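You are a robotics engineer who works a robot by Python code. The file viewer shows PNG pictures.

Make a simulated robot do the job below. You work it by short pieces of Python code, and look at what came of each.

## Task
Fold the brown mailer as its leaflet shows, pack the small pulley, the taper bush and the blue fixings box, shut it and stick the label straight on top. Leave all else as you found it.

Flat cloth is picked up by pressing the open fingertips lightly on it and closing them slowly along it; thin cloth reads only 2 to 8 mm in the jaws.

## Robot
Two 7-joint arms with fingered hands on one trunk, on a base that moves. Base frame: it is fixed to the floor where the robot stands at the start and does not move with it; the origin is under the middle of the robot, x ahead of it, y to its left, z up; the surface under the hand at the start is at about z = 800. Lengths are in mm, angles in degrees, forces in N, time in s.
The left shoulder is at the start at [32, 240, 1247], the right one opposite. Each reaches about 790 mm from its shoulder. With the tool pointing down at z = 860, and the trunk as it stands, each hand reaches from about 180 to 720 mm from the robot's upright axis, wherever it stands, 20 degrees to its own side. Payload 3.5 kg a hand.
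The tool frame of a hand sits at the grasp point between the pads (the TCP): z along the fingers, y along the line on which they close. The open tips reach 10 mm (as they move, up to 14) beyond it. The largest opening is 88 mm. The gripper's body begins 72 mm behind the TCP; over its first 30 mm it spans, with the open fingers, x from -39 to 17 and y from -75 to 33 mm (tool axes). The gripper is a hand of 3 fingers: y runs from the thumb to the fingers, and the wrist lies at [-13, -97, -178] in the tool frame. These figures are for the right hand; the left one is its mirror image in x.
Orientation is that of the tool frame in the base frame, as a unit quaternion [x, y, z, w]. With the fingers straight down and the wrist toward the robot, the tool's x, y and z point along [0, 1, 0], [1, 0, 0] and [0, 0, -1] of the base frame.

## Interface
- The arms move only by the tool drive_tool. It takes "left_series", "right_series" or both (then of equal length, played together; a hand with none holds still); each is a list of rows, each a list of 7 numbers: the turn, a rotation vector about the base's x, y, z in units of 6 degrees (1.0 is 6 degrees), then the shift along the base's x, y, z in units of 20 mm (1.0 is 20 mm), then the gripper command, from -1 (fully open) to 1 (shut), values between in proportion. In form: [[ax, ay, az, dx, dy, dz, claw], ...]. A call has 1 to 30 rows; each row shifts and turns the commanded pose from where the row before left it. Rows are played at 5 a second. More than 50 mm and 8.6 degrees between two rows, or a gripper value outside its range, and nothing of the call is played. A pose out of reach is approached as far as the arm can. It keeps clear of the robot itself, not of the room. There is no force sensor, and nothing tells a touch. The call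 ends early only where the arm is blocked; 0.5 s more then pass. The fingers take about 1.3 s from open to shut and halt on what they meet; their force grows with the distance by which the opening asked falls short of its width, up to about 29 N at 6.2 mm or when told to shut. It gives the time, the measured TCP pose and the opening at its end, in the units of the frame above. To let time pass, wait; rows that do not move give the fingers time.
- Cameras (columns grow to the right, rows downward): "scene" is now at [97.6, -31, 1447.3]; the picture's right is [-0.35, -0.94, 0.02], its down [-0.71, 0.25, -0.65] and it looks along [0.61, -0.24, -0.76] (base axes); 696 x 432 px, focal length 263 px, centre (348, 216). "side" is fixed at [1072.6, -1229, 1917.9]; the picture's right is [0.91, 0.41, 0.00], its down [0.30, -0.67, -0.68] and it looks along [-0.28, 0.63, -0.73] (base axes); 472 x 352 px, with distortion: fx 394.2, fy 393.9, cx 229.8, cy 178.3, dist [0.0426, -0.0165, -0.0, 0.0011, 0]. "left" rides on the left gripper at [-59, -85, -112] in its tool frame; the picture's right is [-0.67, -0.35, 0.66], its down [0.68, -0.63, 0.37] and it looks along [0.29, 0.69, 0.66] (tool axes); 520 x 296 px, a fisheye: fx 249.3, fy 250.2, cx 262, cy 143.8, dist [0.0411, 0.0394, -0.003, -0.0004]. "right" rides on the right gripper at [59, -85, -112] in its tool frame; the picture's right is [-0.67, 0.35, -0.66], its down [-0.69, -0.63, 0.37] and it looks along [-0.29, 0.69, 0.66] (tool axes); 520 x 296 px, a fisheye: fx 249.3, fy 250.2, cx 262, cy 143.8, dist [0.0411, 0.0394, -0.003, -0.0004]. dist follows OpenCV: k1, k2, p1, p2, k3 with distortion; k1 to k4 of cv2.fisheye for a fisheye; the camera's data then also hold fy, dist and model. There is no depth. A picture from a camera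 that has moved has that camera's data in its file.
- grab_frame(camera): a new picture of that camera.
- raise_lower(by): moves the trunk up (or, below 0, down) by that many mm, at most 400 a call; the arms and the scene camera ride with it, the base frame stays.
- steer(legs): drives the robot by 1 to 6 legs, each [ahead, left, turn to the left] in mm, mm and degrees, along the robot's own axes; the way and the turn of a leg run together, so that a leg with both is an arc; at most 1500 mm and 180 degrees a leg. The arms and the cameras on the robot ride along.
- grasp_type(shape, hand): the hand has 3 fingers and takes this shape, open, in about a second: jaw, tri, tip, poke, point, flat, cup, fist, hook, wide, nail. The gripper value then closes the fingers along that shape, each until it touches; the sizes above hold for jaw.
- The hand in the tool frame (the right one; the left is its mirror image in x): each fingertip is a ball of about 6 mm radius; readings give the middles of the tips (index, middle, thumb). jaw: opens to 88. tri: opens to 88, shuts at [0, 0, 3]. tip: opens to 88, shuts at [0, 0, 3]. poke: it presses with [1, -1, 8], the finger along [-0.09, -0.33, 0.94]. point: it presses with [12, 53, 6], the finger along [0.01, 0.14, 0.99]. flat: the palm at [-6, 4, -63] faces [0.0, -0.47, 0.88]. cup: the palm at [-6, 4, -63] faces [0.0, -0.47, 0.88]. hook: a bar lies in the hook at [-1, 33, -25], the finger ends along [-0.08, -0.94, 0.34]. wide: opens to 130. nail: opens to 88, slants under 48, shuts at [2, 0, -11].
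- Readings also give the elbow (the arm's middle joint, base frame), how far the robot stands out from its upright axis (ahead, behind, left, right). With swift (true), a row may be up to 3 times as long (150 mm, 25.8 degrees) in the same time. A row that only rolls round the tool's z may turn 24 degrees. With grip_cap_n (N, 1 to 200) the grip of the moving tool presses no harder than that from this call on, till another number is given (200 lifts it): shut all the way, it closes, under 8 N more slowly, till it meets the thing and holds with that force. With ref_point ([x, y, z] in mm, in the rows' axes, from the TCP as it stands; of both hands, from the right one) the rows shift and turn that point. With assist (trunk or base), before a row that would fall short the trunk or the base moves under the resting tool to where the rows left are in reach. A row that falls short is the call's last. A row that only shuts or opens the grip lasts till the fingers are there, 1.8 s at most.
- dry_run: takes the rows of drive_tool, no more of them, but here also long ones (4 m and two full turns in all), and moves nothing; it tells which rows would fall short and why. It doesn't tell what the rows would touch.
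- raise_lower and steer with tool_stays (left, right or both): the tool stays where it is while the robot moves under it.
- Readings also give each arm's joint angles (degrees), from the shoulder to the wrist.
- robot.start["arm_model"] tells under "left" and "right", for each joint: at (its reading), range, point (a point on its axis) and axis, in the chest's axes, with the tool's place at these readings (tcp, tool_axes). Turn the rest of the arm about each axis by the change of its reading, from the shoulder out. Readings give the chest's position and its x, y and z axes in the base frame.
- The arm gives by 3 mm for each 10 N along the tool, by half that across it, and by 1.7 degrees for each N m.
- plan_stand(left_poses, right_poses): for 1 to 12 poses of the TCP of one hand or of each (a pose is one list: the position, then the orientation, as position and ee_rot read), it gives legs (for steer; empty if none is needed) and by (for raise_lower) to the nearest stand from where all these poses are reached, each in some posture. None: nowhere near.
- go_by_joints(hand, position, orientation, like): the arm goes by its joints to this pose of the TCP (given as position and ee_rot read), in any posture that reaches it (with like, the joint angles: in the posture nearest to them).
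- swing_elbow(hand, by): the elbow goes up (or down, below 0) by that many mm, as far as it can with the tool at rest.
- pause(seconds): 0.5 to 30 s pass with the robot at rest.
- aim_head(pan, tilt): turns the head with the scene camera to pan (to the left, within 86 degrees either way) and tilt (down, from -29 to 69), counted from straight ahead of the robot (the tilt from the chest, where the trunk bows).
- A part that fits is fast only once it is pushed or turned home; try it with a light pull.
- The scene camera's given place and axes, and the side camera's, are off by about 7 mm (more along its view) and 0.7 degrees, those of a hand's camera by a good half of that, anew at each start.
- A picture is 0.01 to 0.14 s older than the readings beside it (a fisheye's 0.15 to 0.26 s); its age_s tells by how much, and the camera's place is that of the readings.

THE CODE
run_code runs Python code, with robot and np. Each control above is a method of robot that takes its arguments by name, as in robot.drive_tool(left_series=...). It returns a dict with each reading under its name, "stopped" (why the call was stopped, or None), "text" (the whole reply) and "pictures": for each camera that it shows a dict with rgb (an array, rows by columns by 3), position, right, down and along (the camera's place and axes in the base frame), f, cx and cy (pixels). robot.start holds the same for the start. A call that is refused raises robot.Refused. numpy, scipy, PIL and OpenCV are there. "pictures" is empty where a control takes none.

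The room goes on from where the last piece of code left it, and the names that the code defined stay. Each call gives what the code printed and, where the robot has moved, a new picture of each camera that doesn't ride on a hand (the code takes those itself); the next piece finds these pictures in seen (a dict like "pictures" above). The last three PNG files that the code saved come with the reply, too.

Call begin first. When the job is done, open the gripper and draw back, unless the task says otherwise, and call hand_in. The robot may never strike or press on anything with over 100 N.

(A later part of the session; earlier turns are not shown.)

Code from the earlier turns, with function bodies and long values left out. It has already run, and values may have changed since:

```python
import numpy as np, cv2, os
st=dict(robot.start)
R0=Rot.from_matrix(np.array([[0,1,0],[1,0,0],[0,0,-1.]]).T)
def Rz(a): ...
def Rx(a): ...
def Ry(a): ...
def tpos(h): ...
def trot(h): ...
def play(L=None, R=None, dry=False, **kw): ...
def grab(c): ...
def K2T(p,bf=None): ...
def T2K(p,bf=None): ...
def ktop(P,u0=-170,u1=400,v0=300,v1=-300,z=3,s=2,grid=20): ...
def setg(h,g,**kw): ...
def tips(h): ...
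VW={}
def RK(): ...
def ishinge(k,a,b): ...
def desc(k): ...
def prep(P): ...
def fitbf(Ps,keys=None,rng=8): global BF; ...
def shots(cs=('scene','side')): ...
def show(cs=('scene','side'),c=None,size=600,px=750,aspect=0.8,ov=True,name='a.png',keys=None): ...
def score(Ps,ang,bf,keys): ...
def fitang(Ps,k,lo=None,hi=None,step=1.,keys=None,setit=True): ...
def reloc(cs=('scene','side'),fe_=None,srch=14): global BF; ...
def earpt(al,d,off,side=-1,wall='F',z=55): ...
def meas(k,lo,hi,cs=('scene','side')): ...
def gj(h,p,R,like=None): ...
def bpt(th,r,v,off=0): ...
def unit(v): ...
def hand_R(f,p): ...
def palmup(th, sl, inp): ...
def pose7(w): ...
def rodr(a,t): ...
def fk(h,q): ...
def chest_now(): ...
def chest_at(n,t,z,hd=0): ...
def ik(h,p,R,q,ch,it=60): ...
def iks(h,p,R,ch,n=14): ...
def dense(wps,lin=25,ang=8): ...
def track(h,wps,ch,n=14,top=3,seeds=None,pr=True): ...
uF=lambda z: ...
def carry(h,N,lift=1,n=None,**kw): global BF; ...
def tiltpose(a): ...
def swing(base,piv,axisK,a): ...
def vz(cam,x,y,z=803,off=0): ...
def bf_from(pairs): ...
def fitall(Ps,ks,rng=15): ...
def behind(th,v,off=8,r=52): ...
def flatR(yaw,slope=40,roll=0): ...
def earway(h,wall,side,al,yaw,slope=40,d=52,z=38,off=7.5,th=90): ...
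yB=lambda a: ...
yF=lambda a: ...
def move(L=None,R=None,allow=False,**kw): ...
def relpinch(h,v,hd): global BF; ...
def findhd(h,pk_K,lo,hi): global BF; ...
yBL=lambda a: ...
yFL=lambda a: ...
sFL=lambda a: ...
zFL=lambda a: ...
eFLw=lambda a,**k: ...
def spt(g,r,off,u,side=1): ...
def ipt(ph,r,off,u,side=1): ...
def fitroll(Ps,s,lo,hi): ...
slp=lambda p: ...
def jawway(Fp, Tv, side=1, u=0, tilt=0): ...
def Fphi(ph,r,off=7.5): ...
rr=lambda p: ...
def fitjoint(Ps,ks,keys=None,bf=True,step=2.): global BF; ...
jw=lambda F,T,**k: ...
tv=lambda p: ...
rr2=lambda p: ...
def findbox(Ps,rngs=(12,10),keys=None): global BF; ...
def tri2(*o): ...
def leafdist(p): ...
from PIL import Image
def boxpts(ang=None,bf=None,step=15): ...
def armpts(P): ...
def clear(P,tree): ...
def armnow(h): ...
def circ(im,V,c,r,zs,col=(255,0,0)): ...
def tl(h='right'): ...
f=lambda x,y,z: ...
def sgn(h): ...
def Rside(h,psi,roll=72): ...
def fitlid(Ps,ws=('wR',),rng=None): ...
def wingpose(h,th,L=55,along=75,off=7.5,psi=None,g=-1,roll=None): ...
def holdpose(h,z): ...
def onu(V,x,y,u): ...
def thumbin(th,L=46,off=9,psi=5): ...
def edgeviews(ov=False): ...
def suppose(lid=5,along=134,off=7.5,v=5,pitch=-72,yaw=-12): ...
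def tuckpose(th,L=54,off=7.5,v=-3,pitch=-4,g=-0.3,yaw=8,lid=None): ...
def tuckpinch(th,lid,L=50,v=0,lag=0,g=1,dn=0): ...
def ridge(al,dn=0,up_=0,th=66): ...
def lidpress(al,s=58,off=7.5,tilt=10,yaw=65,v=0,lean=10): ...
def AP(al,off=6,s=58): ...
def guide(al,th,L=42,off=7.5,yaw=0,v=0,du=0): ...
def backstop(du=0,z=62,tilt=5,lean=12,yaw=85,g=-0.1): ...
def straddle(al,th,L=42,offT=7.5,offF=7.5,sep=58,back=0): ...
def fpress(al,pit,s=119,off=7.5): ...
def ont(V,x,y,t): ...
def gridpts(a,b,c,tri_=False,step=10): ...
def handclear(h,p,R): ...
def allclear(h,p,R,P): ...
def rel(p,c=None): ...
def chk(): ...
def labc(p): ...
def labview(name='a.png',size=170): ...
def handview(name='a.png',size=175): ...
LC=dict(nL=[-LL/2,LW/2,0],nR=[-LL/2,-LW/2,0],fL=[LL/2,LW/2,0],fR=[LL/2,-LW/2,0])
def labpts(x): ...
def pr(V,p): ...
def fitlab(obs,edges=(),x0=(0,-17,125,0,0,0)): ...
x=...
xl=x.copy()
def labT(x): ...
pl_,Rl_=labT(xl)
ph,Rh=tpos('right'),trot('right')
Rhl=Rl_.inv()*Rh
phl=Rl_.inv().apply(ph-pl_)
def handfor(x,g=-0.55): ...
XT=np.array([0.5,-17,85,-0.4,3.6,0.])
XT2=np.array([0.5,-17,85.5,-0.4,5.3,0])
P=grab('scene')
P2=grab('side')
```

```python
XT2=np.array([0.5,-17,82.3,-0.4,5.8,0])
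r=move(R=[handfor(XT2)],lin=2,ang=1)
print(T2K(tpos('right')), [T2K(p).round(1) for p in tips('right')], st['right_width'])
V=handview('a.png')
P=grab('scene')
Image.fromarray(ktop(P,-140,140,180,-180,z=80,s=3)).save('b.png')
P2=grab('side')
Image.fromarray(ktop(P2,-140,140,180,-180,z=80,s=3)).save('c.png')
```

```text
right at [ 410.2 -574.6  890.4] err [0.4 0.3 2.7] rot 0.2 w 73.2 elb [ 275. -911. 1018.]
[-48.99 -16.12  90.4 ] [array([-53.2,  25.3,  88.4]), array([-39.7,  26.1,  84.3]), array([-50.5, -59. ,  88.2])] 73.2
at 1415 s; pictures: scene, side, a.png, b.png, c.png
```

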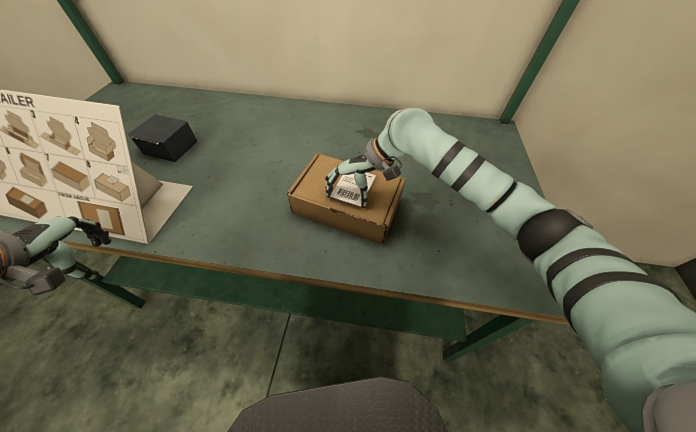

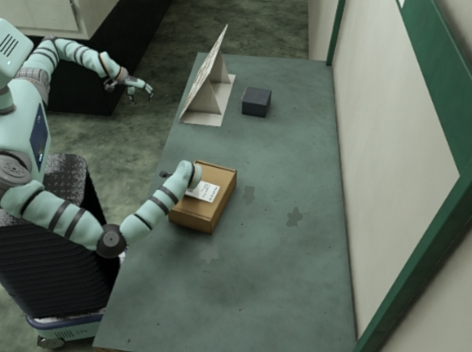

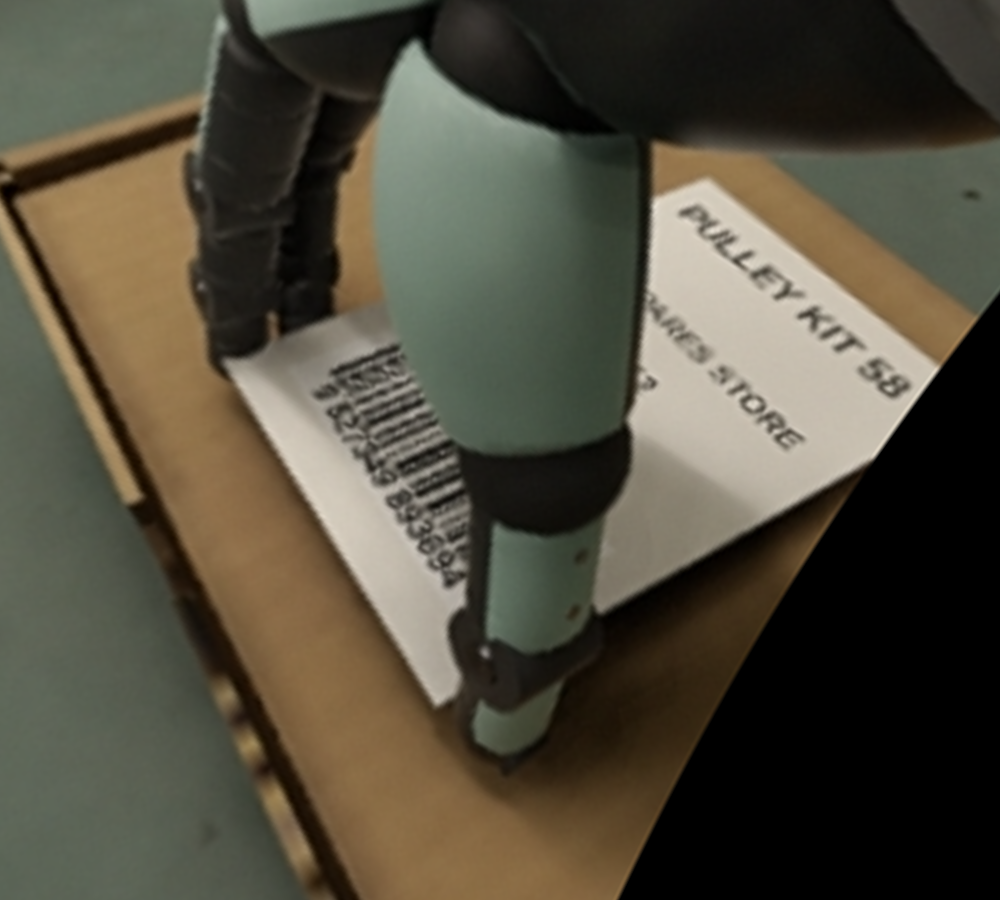

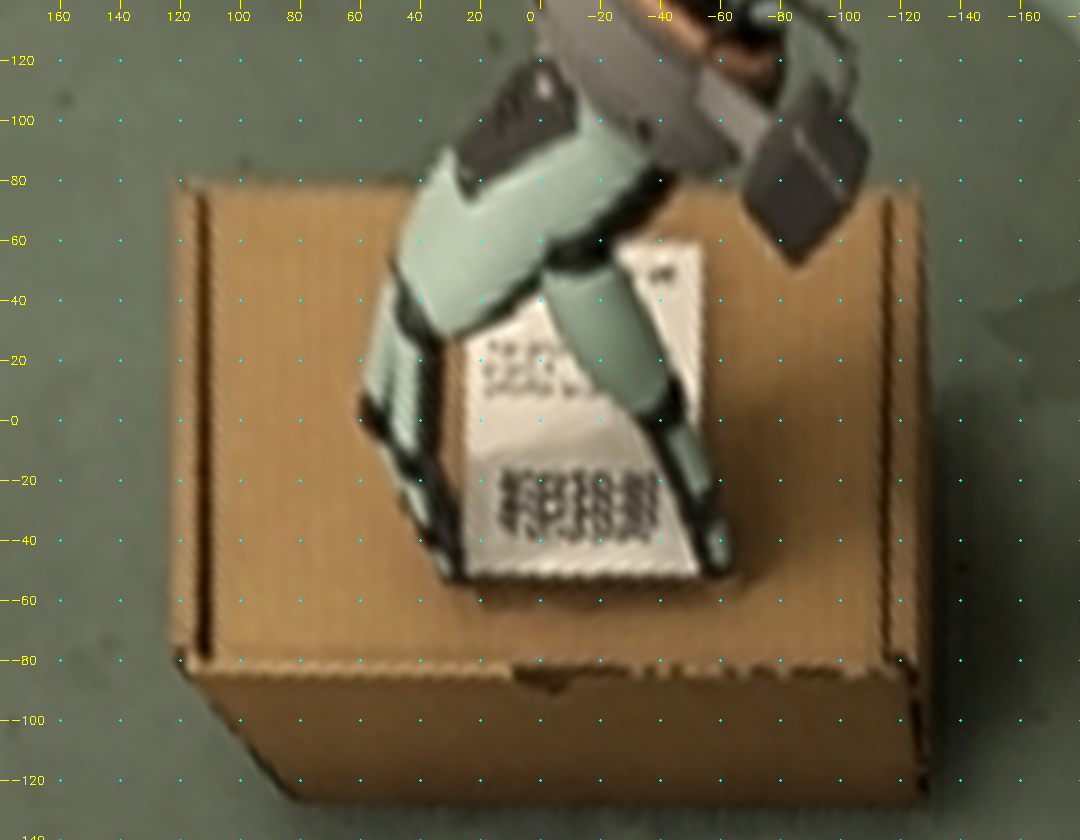

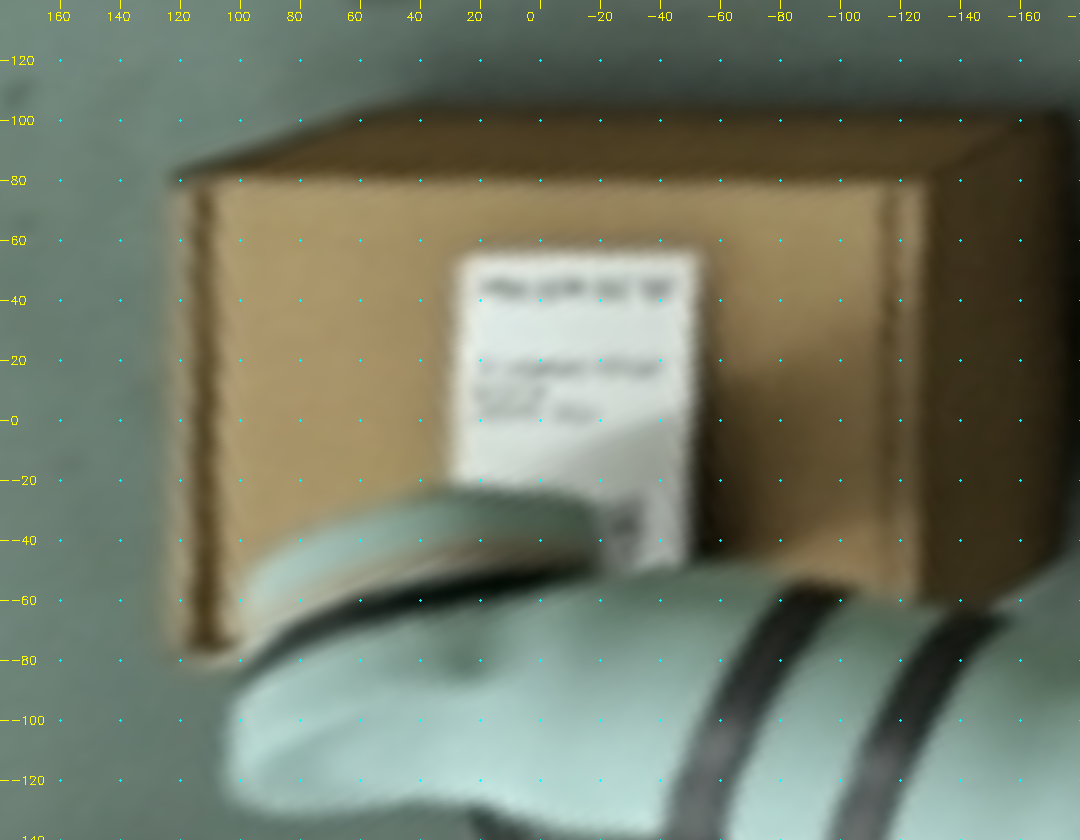

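```python
XT3=XT2+[0,0,1.0,0,0,0]
r=move(R=[handfor(XT3)],lin=2,ang=1)
p,Rr,_=handfor(XT3)
r=play(R=[[0,0,0,0,0,0,g] for g in (-0.62,-0.7,-0.78,-0.86,-0.94,-1,-1)])
print(T2K(tpos('right')), [T2K(p).round(1) for p in tips('right')], st['right_width'])
V=handview('a.png')
P=grab('scene')
Image.fromarray(ktop(P,-140,140,180,-180,z=80,s=3)).save('b.png')
P2=grab('side')
Image.fromarray(ktop(P2,-140,140,180,-180,z=80,s=3)).save('c.png')
```

```text
right at [ 410.2 -574.6  890.4] err [0.4 0.3 1.7] rot 0.3 w 73.4 elb [ 277. -917. 1017.]
[-49.1  -16.21  90.3 ] [array([-54.6,  31.5,  88.9]), array([-39.1,  36. ,  84.8]), array([-50.7, -66.6,  90.6])] 82.6
at 1418 s; pictures: scene, side, a.png, b.png, c.png
```

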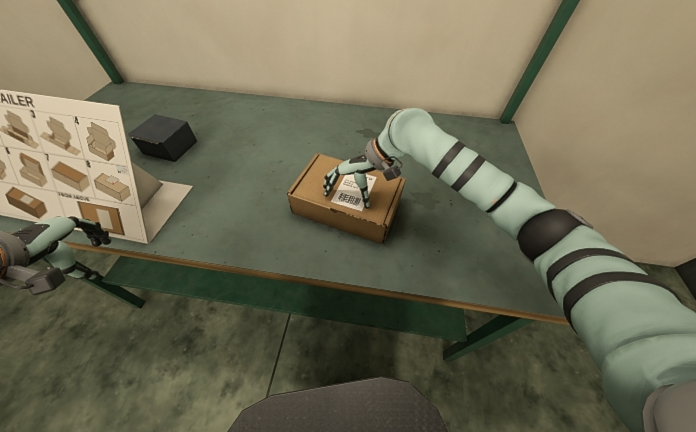

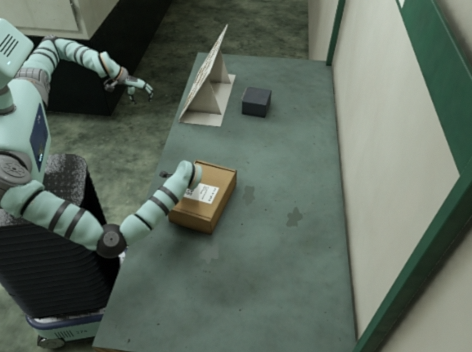

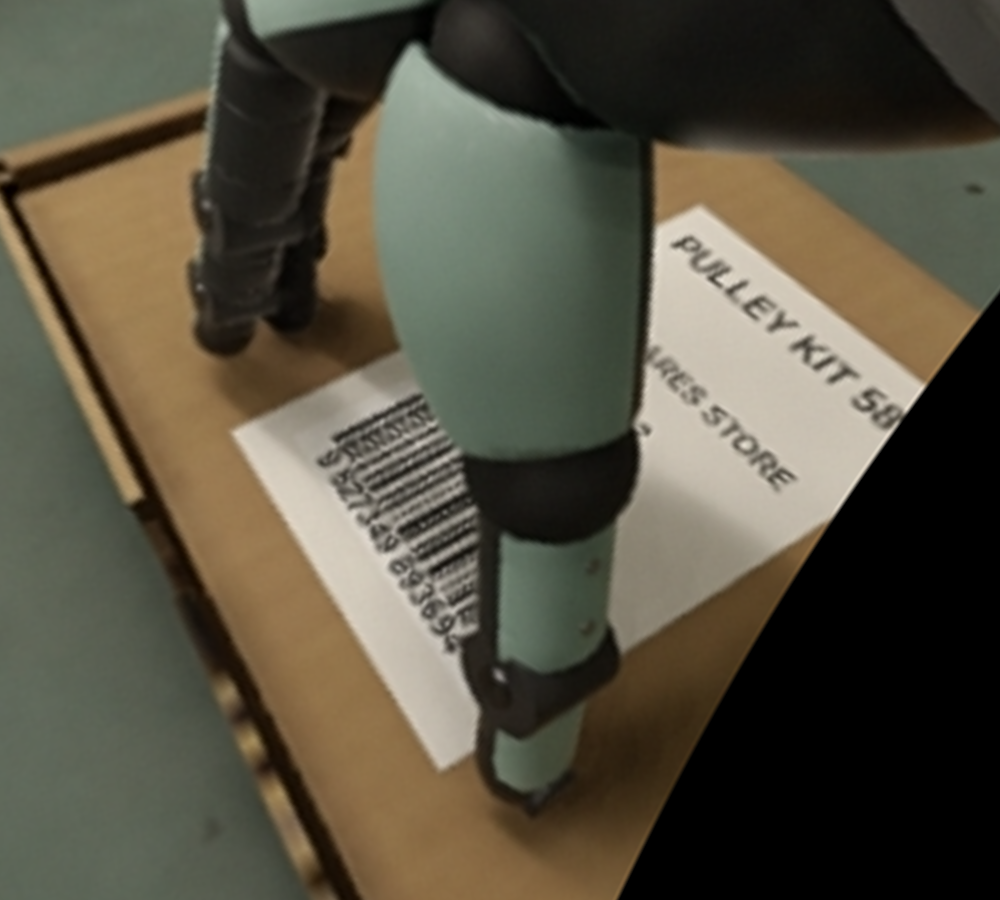

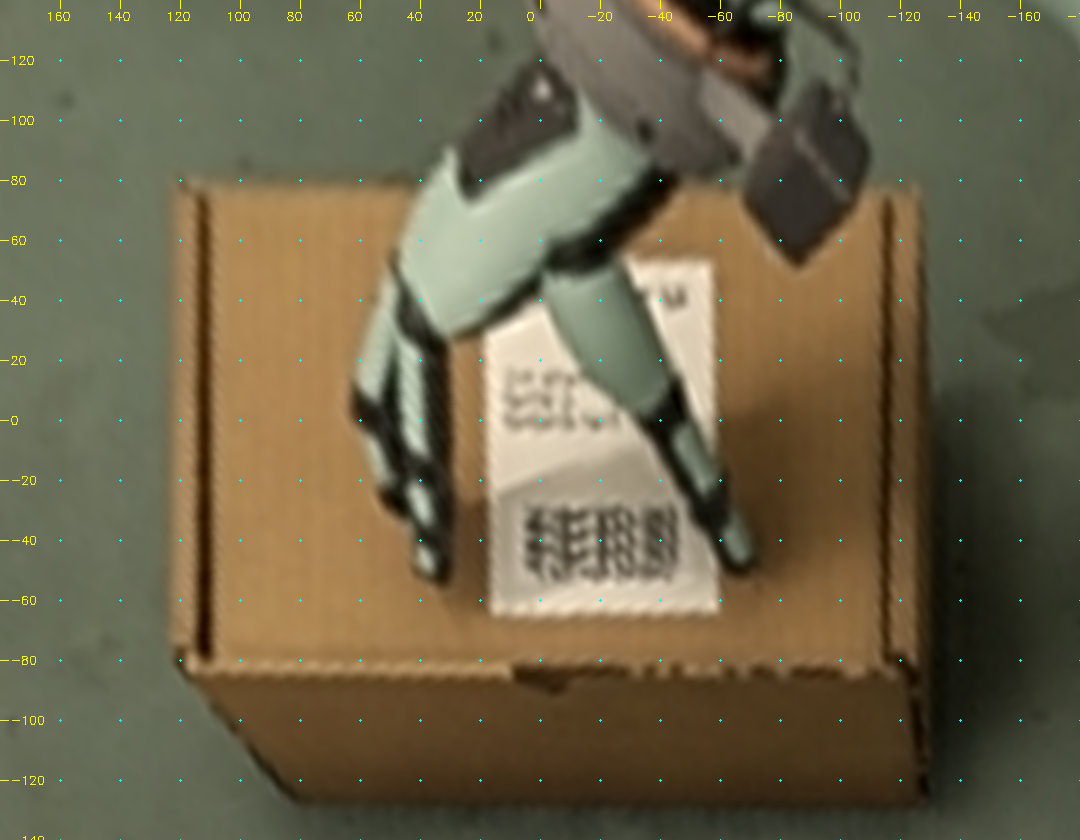

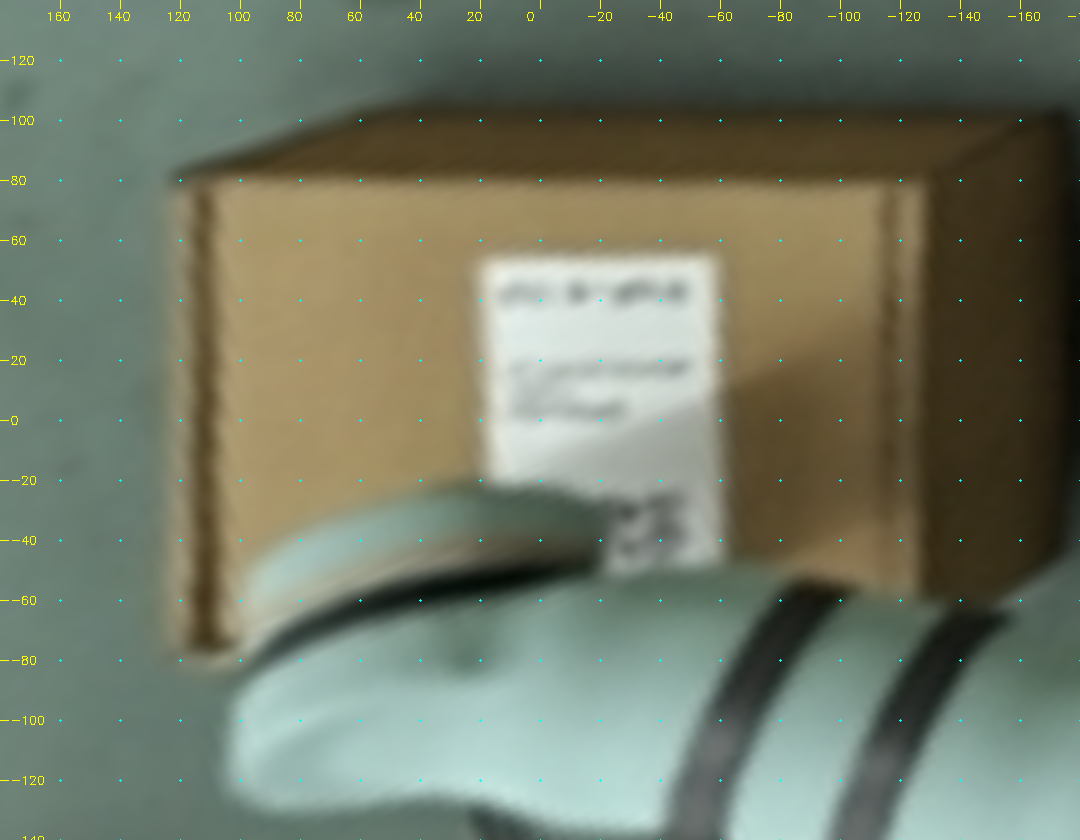

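```python
p,Rr,_=handfor(XT3)
move(R=[(p+[0,0,25],Rr,-1)],lin=8)
V=handview('a.png')
pk=K2T([-60,-130,150])
move(R=[(p+[0,0,60],Rr,-1),(pk,Rr,-1)],lin=20)
P=grab('scene')
Image.fromarray(ktop(P,-110,110,150,-150,z=78,s=4,grid=0)).save('b.png')
VW['lab_r']=grab('right')
Image.fromarray(VW['lab_r']['rgb']).resize((1040,592)).save('c.png')
chk()
```

```text
right at [ 409.4 -574.   914. ] err [-0.4  1.   0.3] rot 0.1 w 87.1 elb [ 281. -913. 1030.]
right at [ 375.9 -683.4  950.1] err [1.  0.1 0.1] rot 0.3 w 87.1 elb [  252. -1018.  1047.]
[ 375.9 -683.4  950.1] (489, 607) [49.6, 57.2, -29.7, 103.1, 119.6, -88.2, 15.8]
at 1421 s; pictures: scene, side, a.png, b.png, c.png
```

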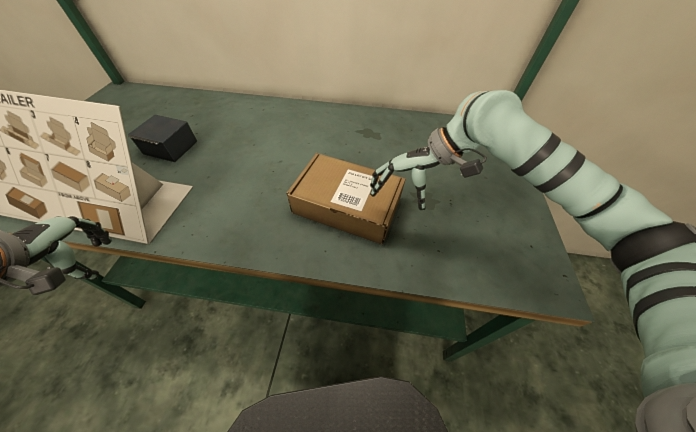

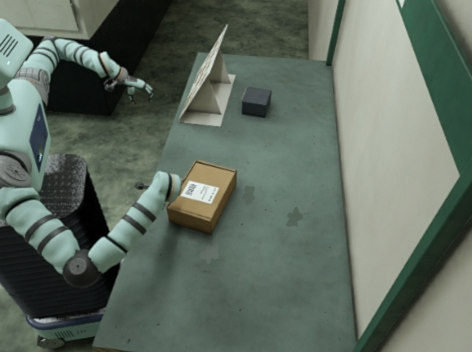

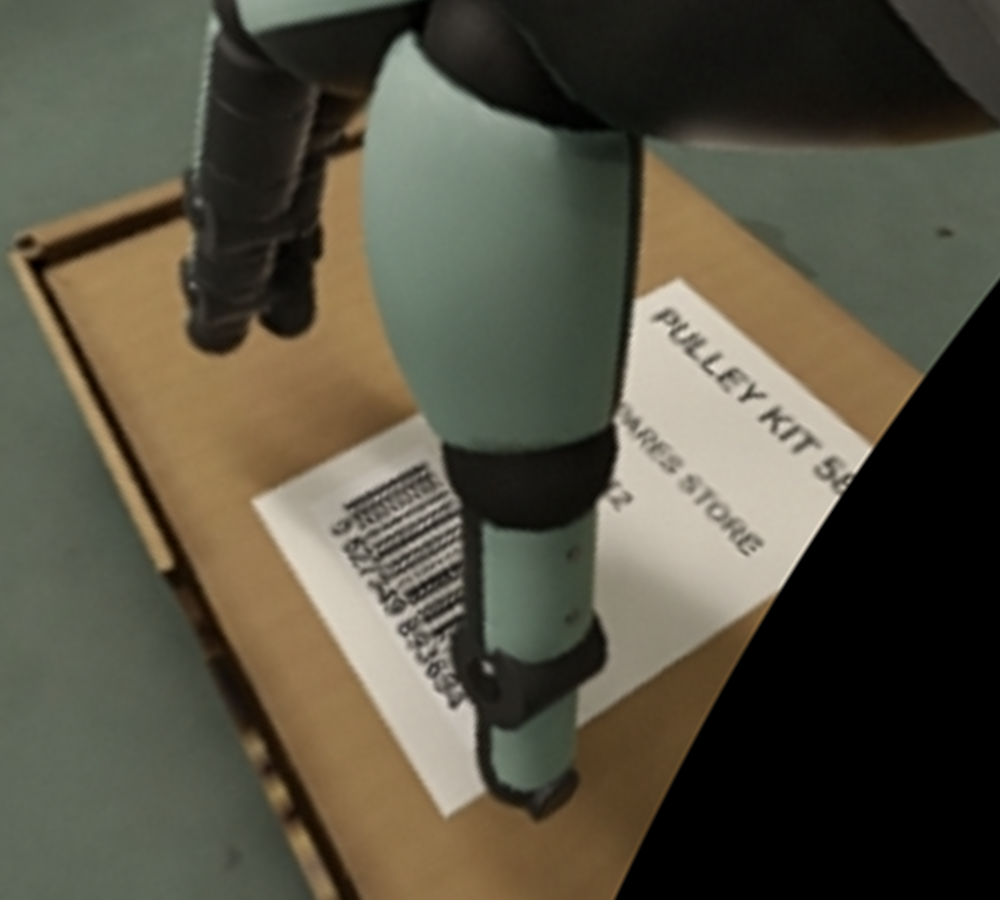

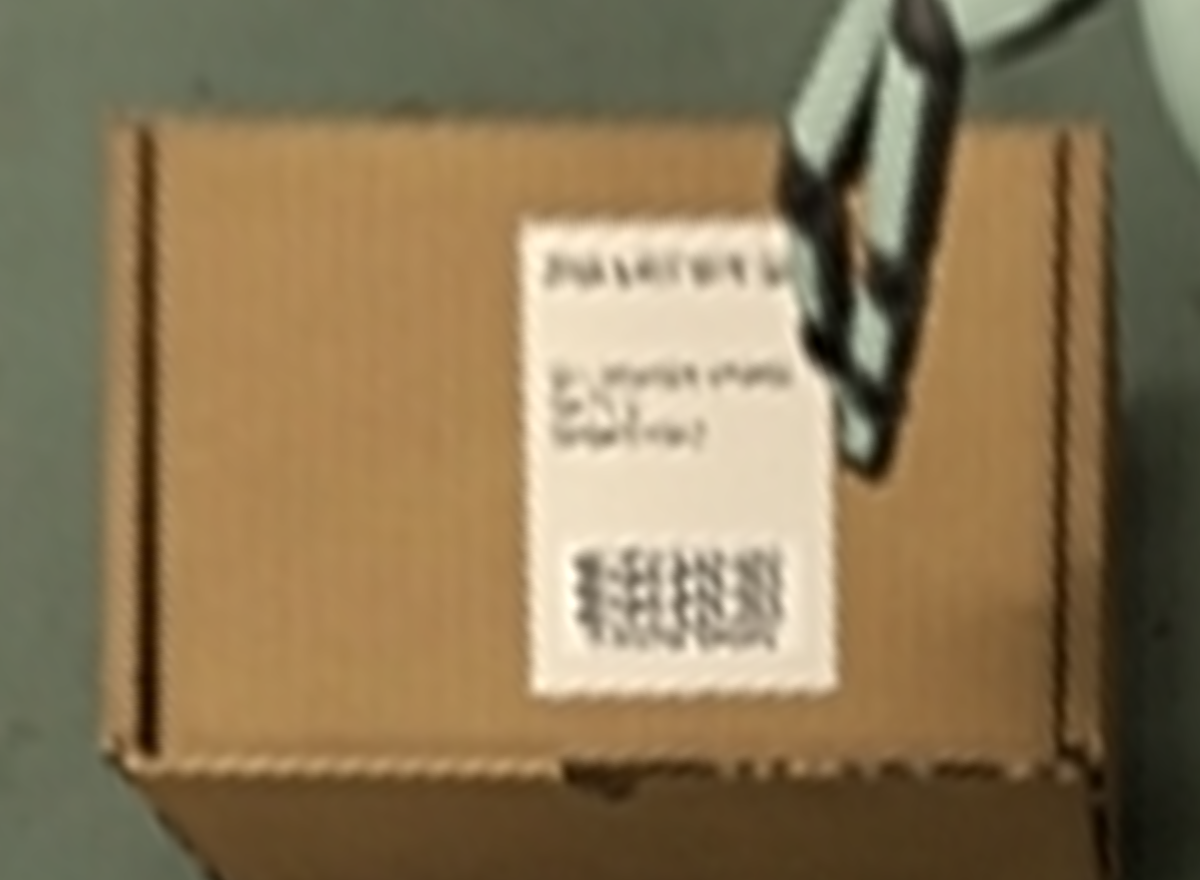

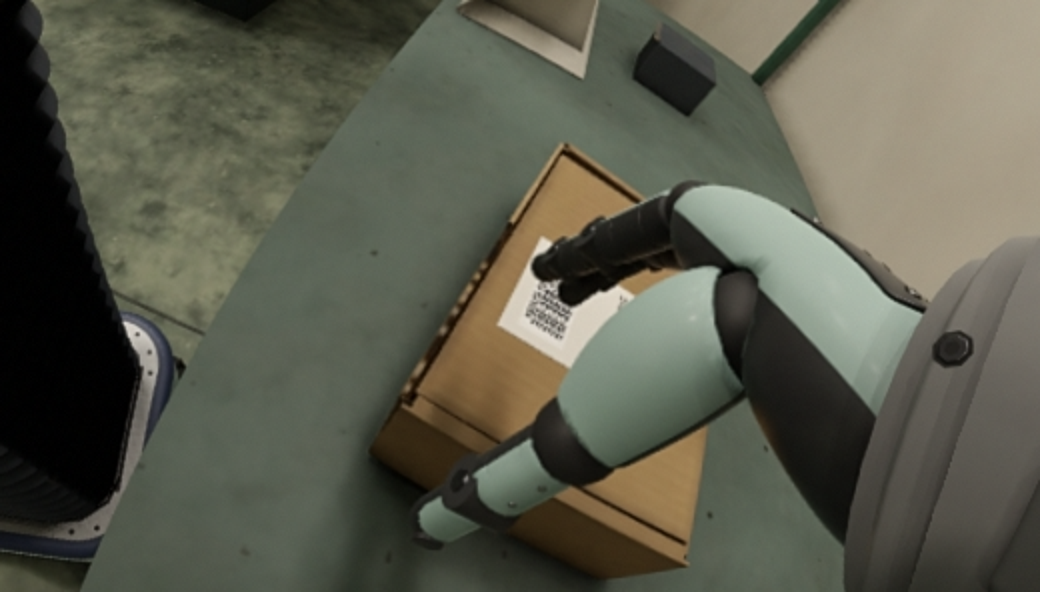

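```python
Rp=RK()*Ry(4)*Rz(90)*R0
LCN=np.array([-2.5,-19.0])
def lidz(u): return 77.4+(u+50)*(2.1/107)
setg('right',0.85,grip_cap_n=200)
move(R=[(K2T([LCN[0],LCN[1],130]),Rp,0.85)],lin=20,ang=4)
print(tl(), [T2K(p).round(1) for p in tips('right')]);chk()
def pressat(u,v,depth=3.5,hold=1.0):
    # u,v: middle of the three tips
    off=trot('right').inv().apply(tips('right')-tpos('right'))
    o=Rp.apply(off); low=o[:,2].min(); c=o.mean(0)
    base=K2T([u,v,lidz(u)+0.4+6])-[c[0],c[1],low]
    move(R=[(base+[0,0,9],Rp,0.85)],lin=20)
    move(R=[(base-[0,0,depth],Rp,0.85)],lin=3)
    robot.pause(seconds=hold) if hold else None
    out=[T2K(p).round(1) for p in tips('right')]
    print('press',u,v,out)
    return base
b=pressat(*LCN)
V=handview('a.png')
```

```text
right at [ 457.1 -588.4  929.8] err [ 2.2 -0.9 -0.2] rot 0.2 w 7.3 elb [ 289. -915. 1043.]
[[ 5.4  8.3  3.5]
 [-8.   9.4  2.3]
 [-0.1 -9.4  2. ]] [array([ -5.9, -11.1, 126.7]), array([  7.6, -10. , 127. ]), array([ -0.2, -28.8, 127.8])]
[ 457.1 -588.4  929.8] (405, 507) [62.8, 39.5, -36.5, 81.1, 102.5, -85.3, 5.8]
right at [ 455.3 -590.8  897.6] err [ 1.6 -0.8  0.8] rot 0.3 w 7.3 elb [ 278. -915. 1026.]
right at [ 453.1 -589.6  887.6] err [-0.6  0.4  3.3] rot 0.5 w 8.0 elb [ 276. -909. 1019.]
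press -2.5 -19.0 [array([ -9.3, -12.2,  85.2]), array([  4.6, -13.4,  85.5]), array([ -3.9, -30.8,  85.5])]
at 1428 s; pictures: scene, side, a.png
```

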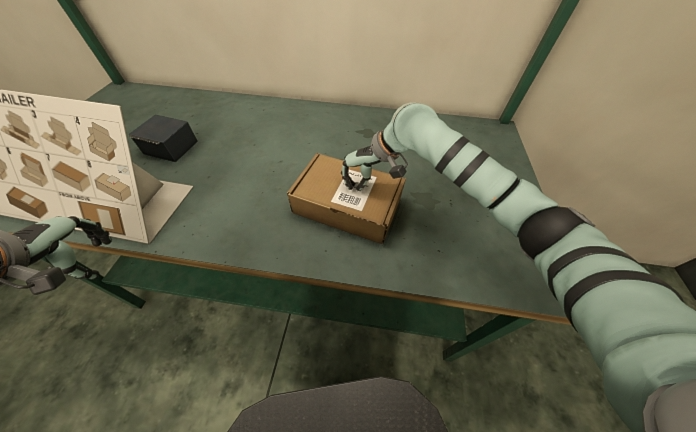

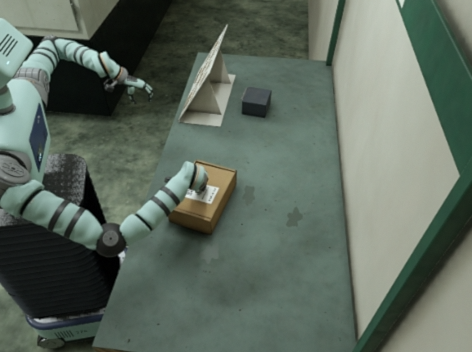

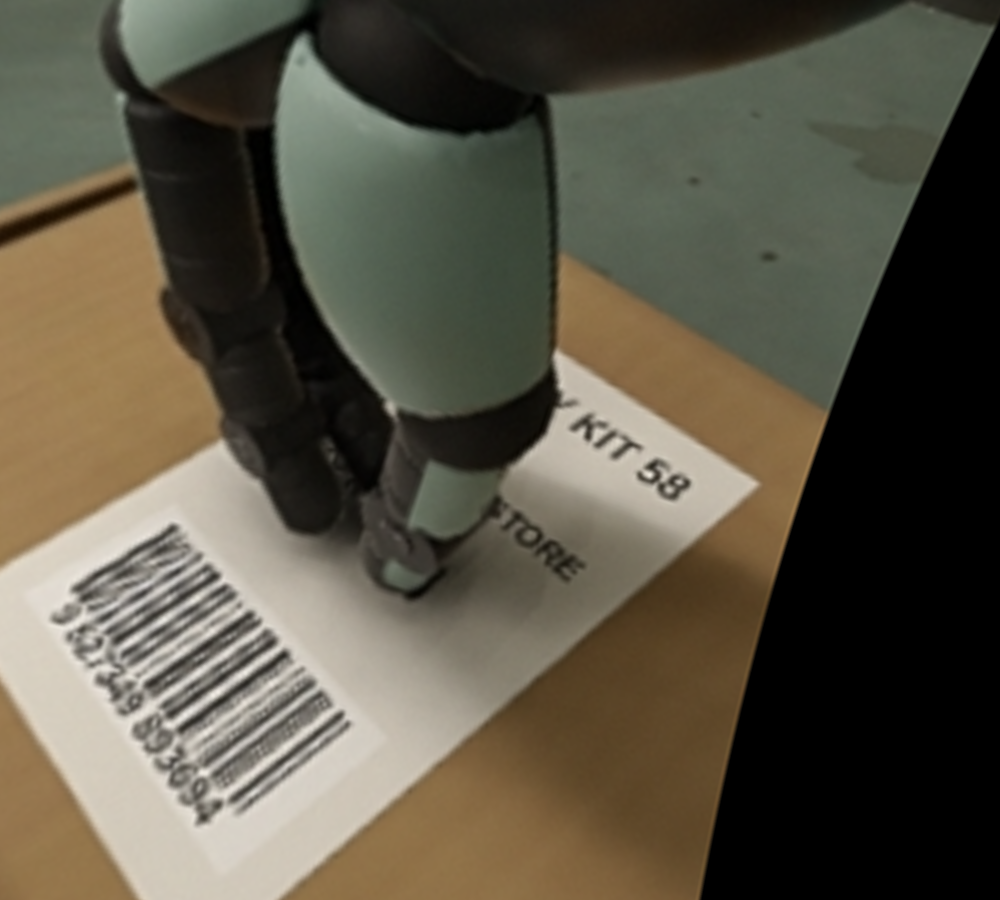

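```python
move(R=[(b+[0,0,9],Rp,0.85)],lin=6)
for du,dv in [(-42,0),(42,0),(42,20),(0,20),(-42,20),(-42,-20),(0,-20),(42,-20),(0,0)]:
    b=pressat(LCN[0]+du,LCN[1]+dv,depth=4.5 if (du,dv)!=(0,0) else 6,hold=1.0 if (du,dv)!=(0,0) else 2)
    move(R=[(b+[0,0,9],Rp,0.85)],lin=6)
V=handview('a.png')
P=grab('scene')
Image.fromarray(ktop(P,-110,110,150,-150,z=78,s=4,grid=0)).save('b.png')
```

```text
right at [ 453.  -589.7  898. ] err [-0.7  0.3  1.2] rot 0.3 w 6.9 elb [ 282. -914. 1027.]
right at [ 411.9 -581.6  896.7] err [-0.1 -0.7 -0.1] rot 0.3 w 6.8 elb [ 273. -928. 1016.]
right at [ 411.2 -581.   886. ] err [-0.8 -0.1  2.7] rot 0.4 w 7.3 elb [ 269. -929. 1009.]
press -44.5 -19.0 [array([-52. , -13.3,  82.4]), array([-37.6, -13.4,  83.7]), array([-46. , -31.8,  83.9])]
right at [ 411.6 -581.6  896.5] err [-0.4 -0.7 -0.3] rot 0.5 w 6.8 elb [ 275. -925. 1016.]
right at [ 495.3 -598.2  899.9] err [ 1.2  0.8 -0.2] rot 0.3 w 6.8 elb [ 286. -896. 1035.]
right at [ 492.4 -598.1  890.1] err [-1.7  0.8  3.5] rot 0.5 w 7.1 elb [ 287. -897. 1031.]
press 39.5 -19.0 [array([ 31.1, -12.5,  86.5]), array([ 44.7, -12.6,  86.4]), array([ 36.8, -31.4,  88. ])]
right at [ 495.4 -600.1  899.2] err [ 1.2 -1.1 -0.9] rot 0.4 w 6.6 elb [ 287. -897. 1037.]
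right at [ 498.2 -579.   899.4] err [-0.2  0.6  0.2] rot 0.2 w 6.6 elb [ 292. -879. 1041.]
right at [ 498.7 -577.9  890.1] err [0.3 1.7 4.4] rot 0.6 w 7.3 elb [ 290. -876. 1034.]
press 39.5 1.0 [array([32.9,  8.6, 86.5]), array([46.9,  9.4, 86.4]), array([ 38.6, -10.3,  88. ])]
right at [ 499.8 -581.   897.2] err [ 1.4 -1.5 -2. ] rot 0.3 w 6.7 elb [ 292. -876. 1039.]
right at [ 456.3 -570.6  897.1] err [-1.3 -0.6 -1.4] rot 0.4 w 6.7 elb [ 285. -896. 1029.]
right at [ 457.2 -569.6  887.7] err [-0.4  0.3  2.7] rot 0.6 w 7.1 elb [ 281. -895. 1023.]
press -2.5 1.0 [array([-9.5,  7.7, 84.1]), array([ 4.3,  6.9, 84.2]), array([ -3.7, -11.2,  85.6])]
right at [ 456.9 -571.6  898.2] err [-0.7 -1.7 -0.3] rot 0.3 w 5.5 elb [ 284. -896. 1027.]
right at [ 415.  -562.4  898.5] err [-0.9 -1.1  0.9] rot 0.3 w 5.5 elb [ 278. -912. 1017.]
right at [ 417.1 -560.3  886. ] err [1.1 1.  1.9] rot 0.7 w 6.2 elb [ 274. -905. 1014.]
press -44.5 1.0 [array([-50.6,   8.2,  82.4]), array([-35.9,   7. ,  82.9]), array([-44.6, -11. ,  82.9])]
right at [ 416.  -560.9  896.4] err [ 0.   0.4 -1.2] rot 0.3 w 6.3 elb [ 277. -908. 1018.]
right at [ 407.4 -599.   897.7] err [-0.8  1.4 -0.1] rot 0.3 w 6.3 elb [ 267. -945. 1015.]
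right at [ 407.8 -600.6  886.4] err [-0.3 -0.2  2.1] rot 0.5 w 6.9 elb [ 263. -944. 1009.]
press -44.5 -39.0 [array([-51. , -33.2,  82.8]), array([-37.5, -33.7,  83. ]), array([-46. , -52.3,  83.5])]
right at [ 407.8 -600.4  897.7] err [-0.4  0.  -0.1] rot 0.3 w 4.4 elb [ 267. -944. 1016.]
right at [ 449.2 -612.3  898.1] err [ 0.4 -2.6 -0.2] rot 0.3 w 4.4 elb [ 276. -933. 1023.]
right at [ 449.7 -608.8  887.7] err [0.9 0.9 2.9] rot 0.5 w 4.6 elb [ 273. -931. 1015.]
press -2.5 -39.0 [array([ -8.3, -32.1,  84.1]), array([  6.2, -31.9,  84.1]), array([ -2.4, -50.6,  84.9])]
right at [ 449.5 -608.8  897.9] err [ 0.7  0.9 -0.4] rot 0.4 w 7.3 elb [ 275. -935. 1026.]
right at [ 490.5 -620.   899.4] err [ 1.1 -1.8  0.6] rot 0.3 w 7.5 elb [ 285. -918. 1034.]
right at [ 489.8 -618.7  888.6] err [ 0.4 -0.5  3.3] rot 0.5 w 8.2 elb [ 279. -916. 1030.]
press 39.5 -39.0 [array([ 33. , -33.2,  85. ]), array([ 48.6, -34.3,  86. ]), array([ 38.6, -52.1,  86.5])]
right at [ 489.7 -617.9  898.2] err [ 0.2  0.3 -0.6] rot 0.2 w 7.8 elb [ 286. -916. 1034.]
right at [ 454.  -589.6  898.3] err [1.4 0.4 0.3] rot 0.3 w 7.8 elb [ 280. -915. 1028.]
right at [ 454.1 -589.6  888.9] err [1.5 0.4 5.9] rot 0.7 w 8.4 elb [ 276. -914. 1021.]
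press -2.5 -19.0 [array([ -8.2, -12.5,  85.3]), array([  5.4, -13.1,  85.8]), array([ -2.6, -31.4,  86.8])]
right at [ 452.  -590.3  898.5] err [-0.6 -0.2  0.5] rot 0.4 w 8.2 elb [ 281. -914. 1026.]
at 1469 s; pictures: scene, side, a.png, b.png
```

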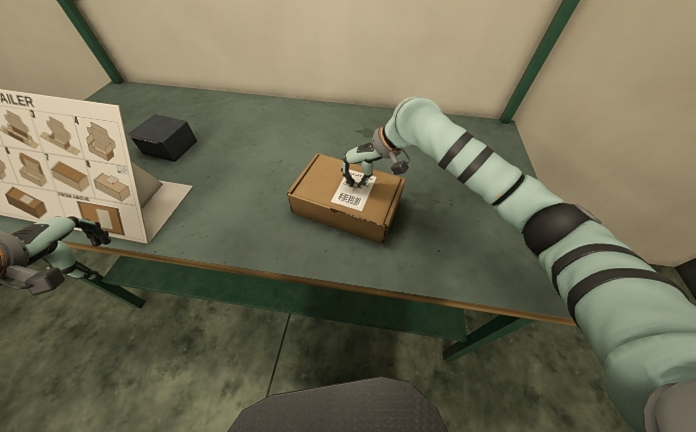

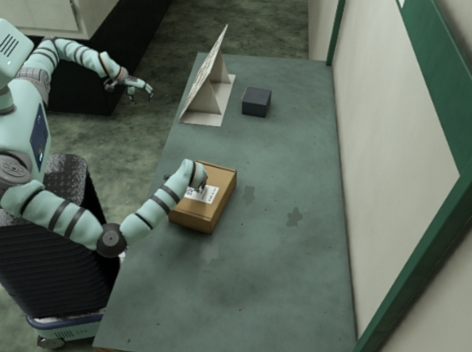

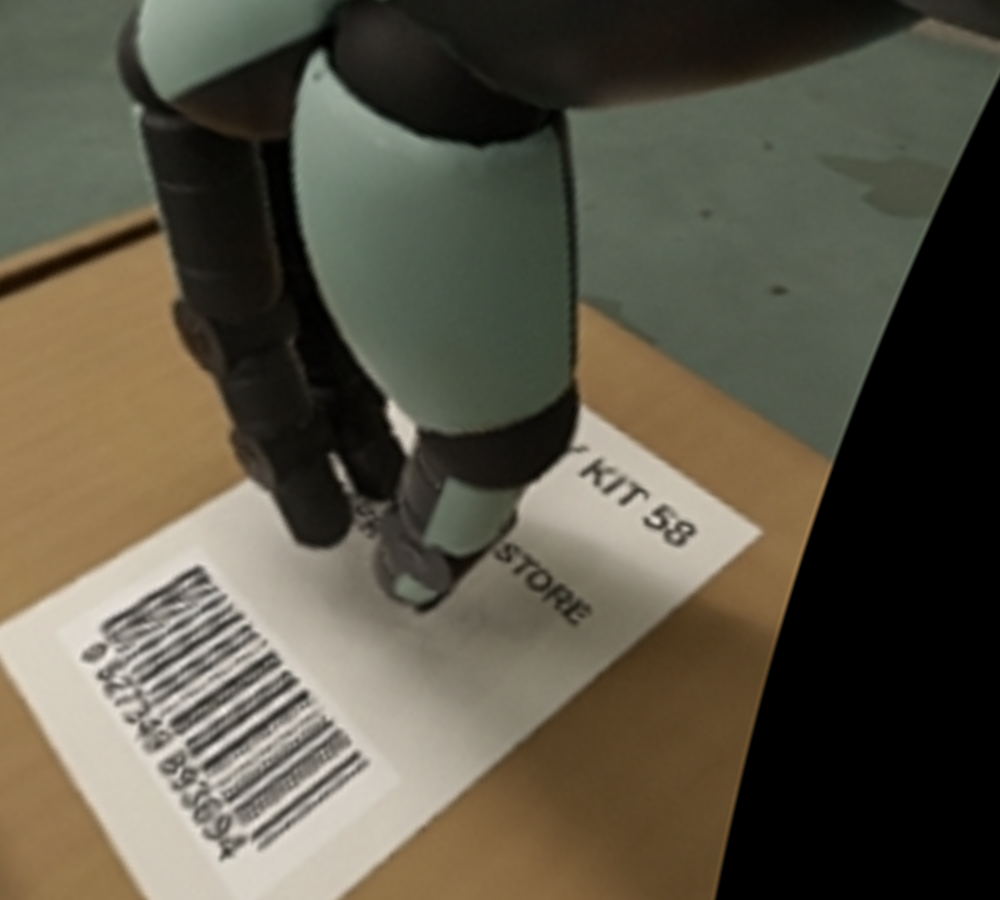

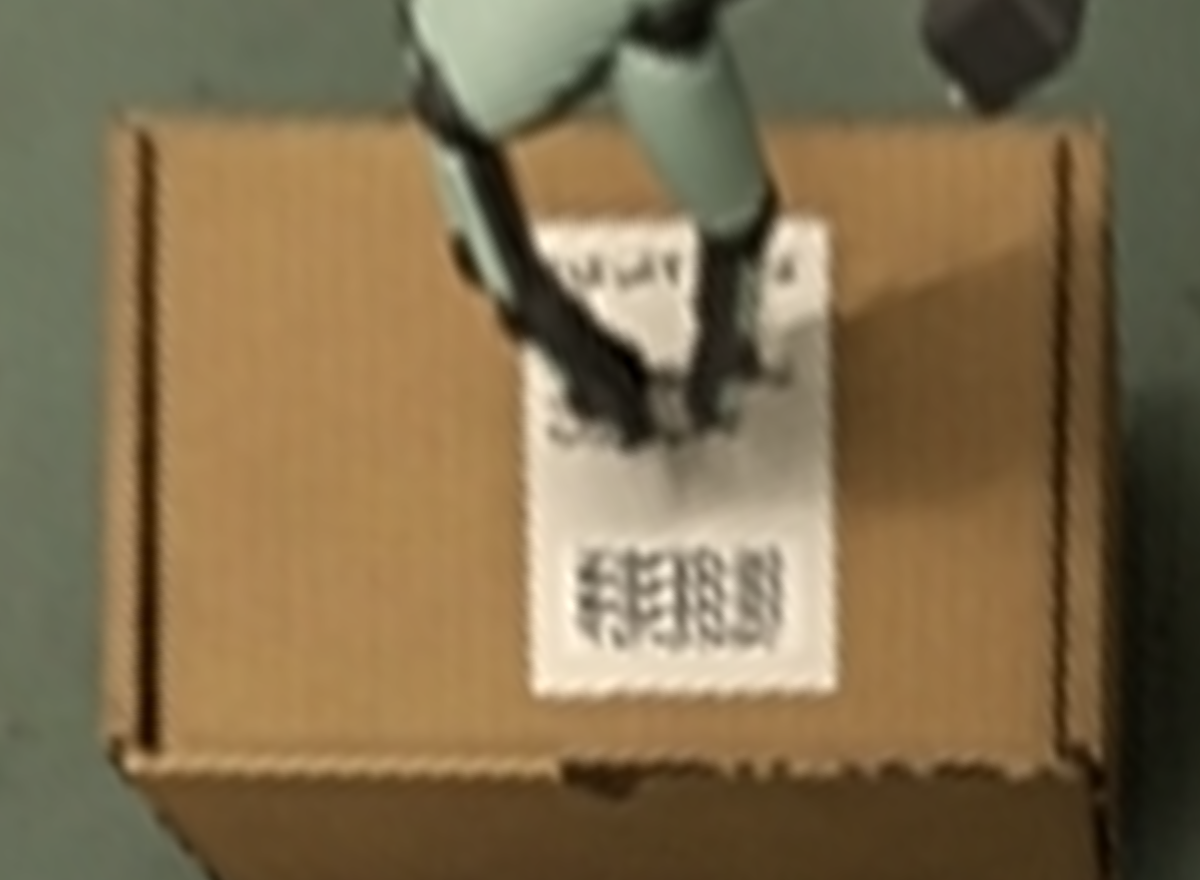

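```python
def labimg():
    return ktop(grab('scene'),-110,110,150,-150,z=78,s=4,grid=0)
A0=labimg()
b=pressat(LCN[0],LCN[1],depth=0.8,hold=0)
H0=grab('right')
du=K2T([1,0,0])-K2T([0,0,0])
move(R=[(b-[0,0,0.8]+du*7,Rp,0.85)],lin=1.5)
print([T2K(p).round(1) for p in tips('right')])
H1=grab('right')
move(R=[(b+[0,0,12]+du*7,Rp,0.85)],lin=4)
A1=labimg()
Image.fromarray(np.vstack([A0[100:820:1,60:1160],A1[100:820,60:1160]])).resize((880,1152)).save('b.png')
Image.fromarray(np.vstack([ktop(H0,-100,60,70,-130,z=78,s=4,grid=20),ktop(H1,-100,60,70,-130,z=78,s=4,grid=20)])).save('a.png')
```

```text
right at [ 452.5 -590.6  897.2] err [-0.6 -0.6 -0.9] rot 0.2 w 8.2 elb [ 280. -916. 1023.]
right at [ 451.8 -589.9  888.8] err [-1.4  0.1  0.5] rot 0.2 w 8.3 elb [ 280. -917. 1020.]
press -2.5 -19.0 [array([-10.4, -13.3,  85.2]), array([  4. , -13. ,  85.4]), array([ -4.8, -32.2,  86.8])]
right at [ 458.8 -590.1  889.9] err [-1.2  1.4  1.6] rot 0.2 w 8.2 elb [ 281. -913. 1021.]
[array([ -3.5, -11.9,  86.3]), array([ 10.9, -11.7,  86.5]), array([  2.1, -30.8,  87.9])]
right at [ 458.9 -591.8  901.2] err [-1.  -0.3  0.1] rot 0.2 w 8.2 elb [ 281. -913. 1026.]
at 1473 s; pictures: scene, side, b.png, a.png
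```

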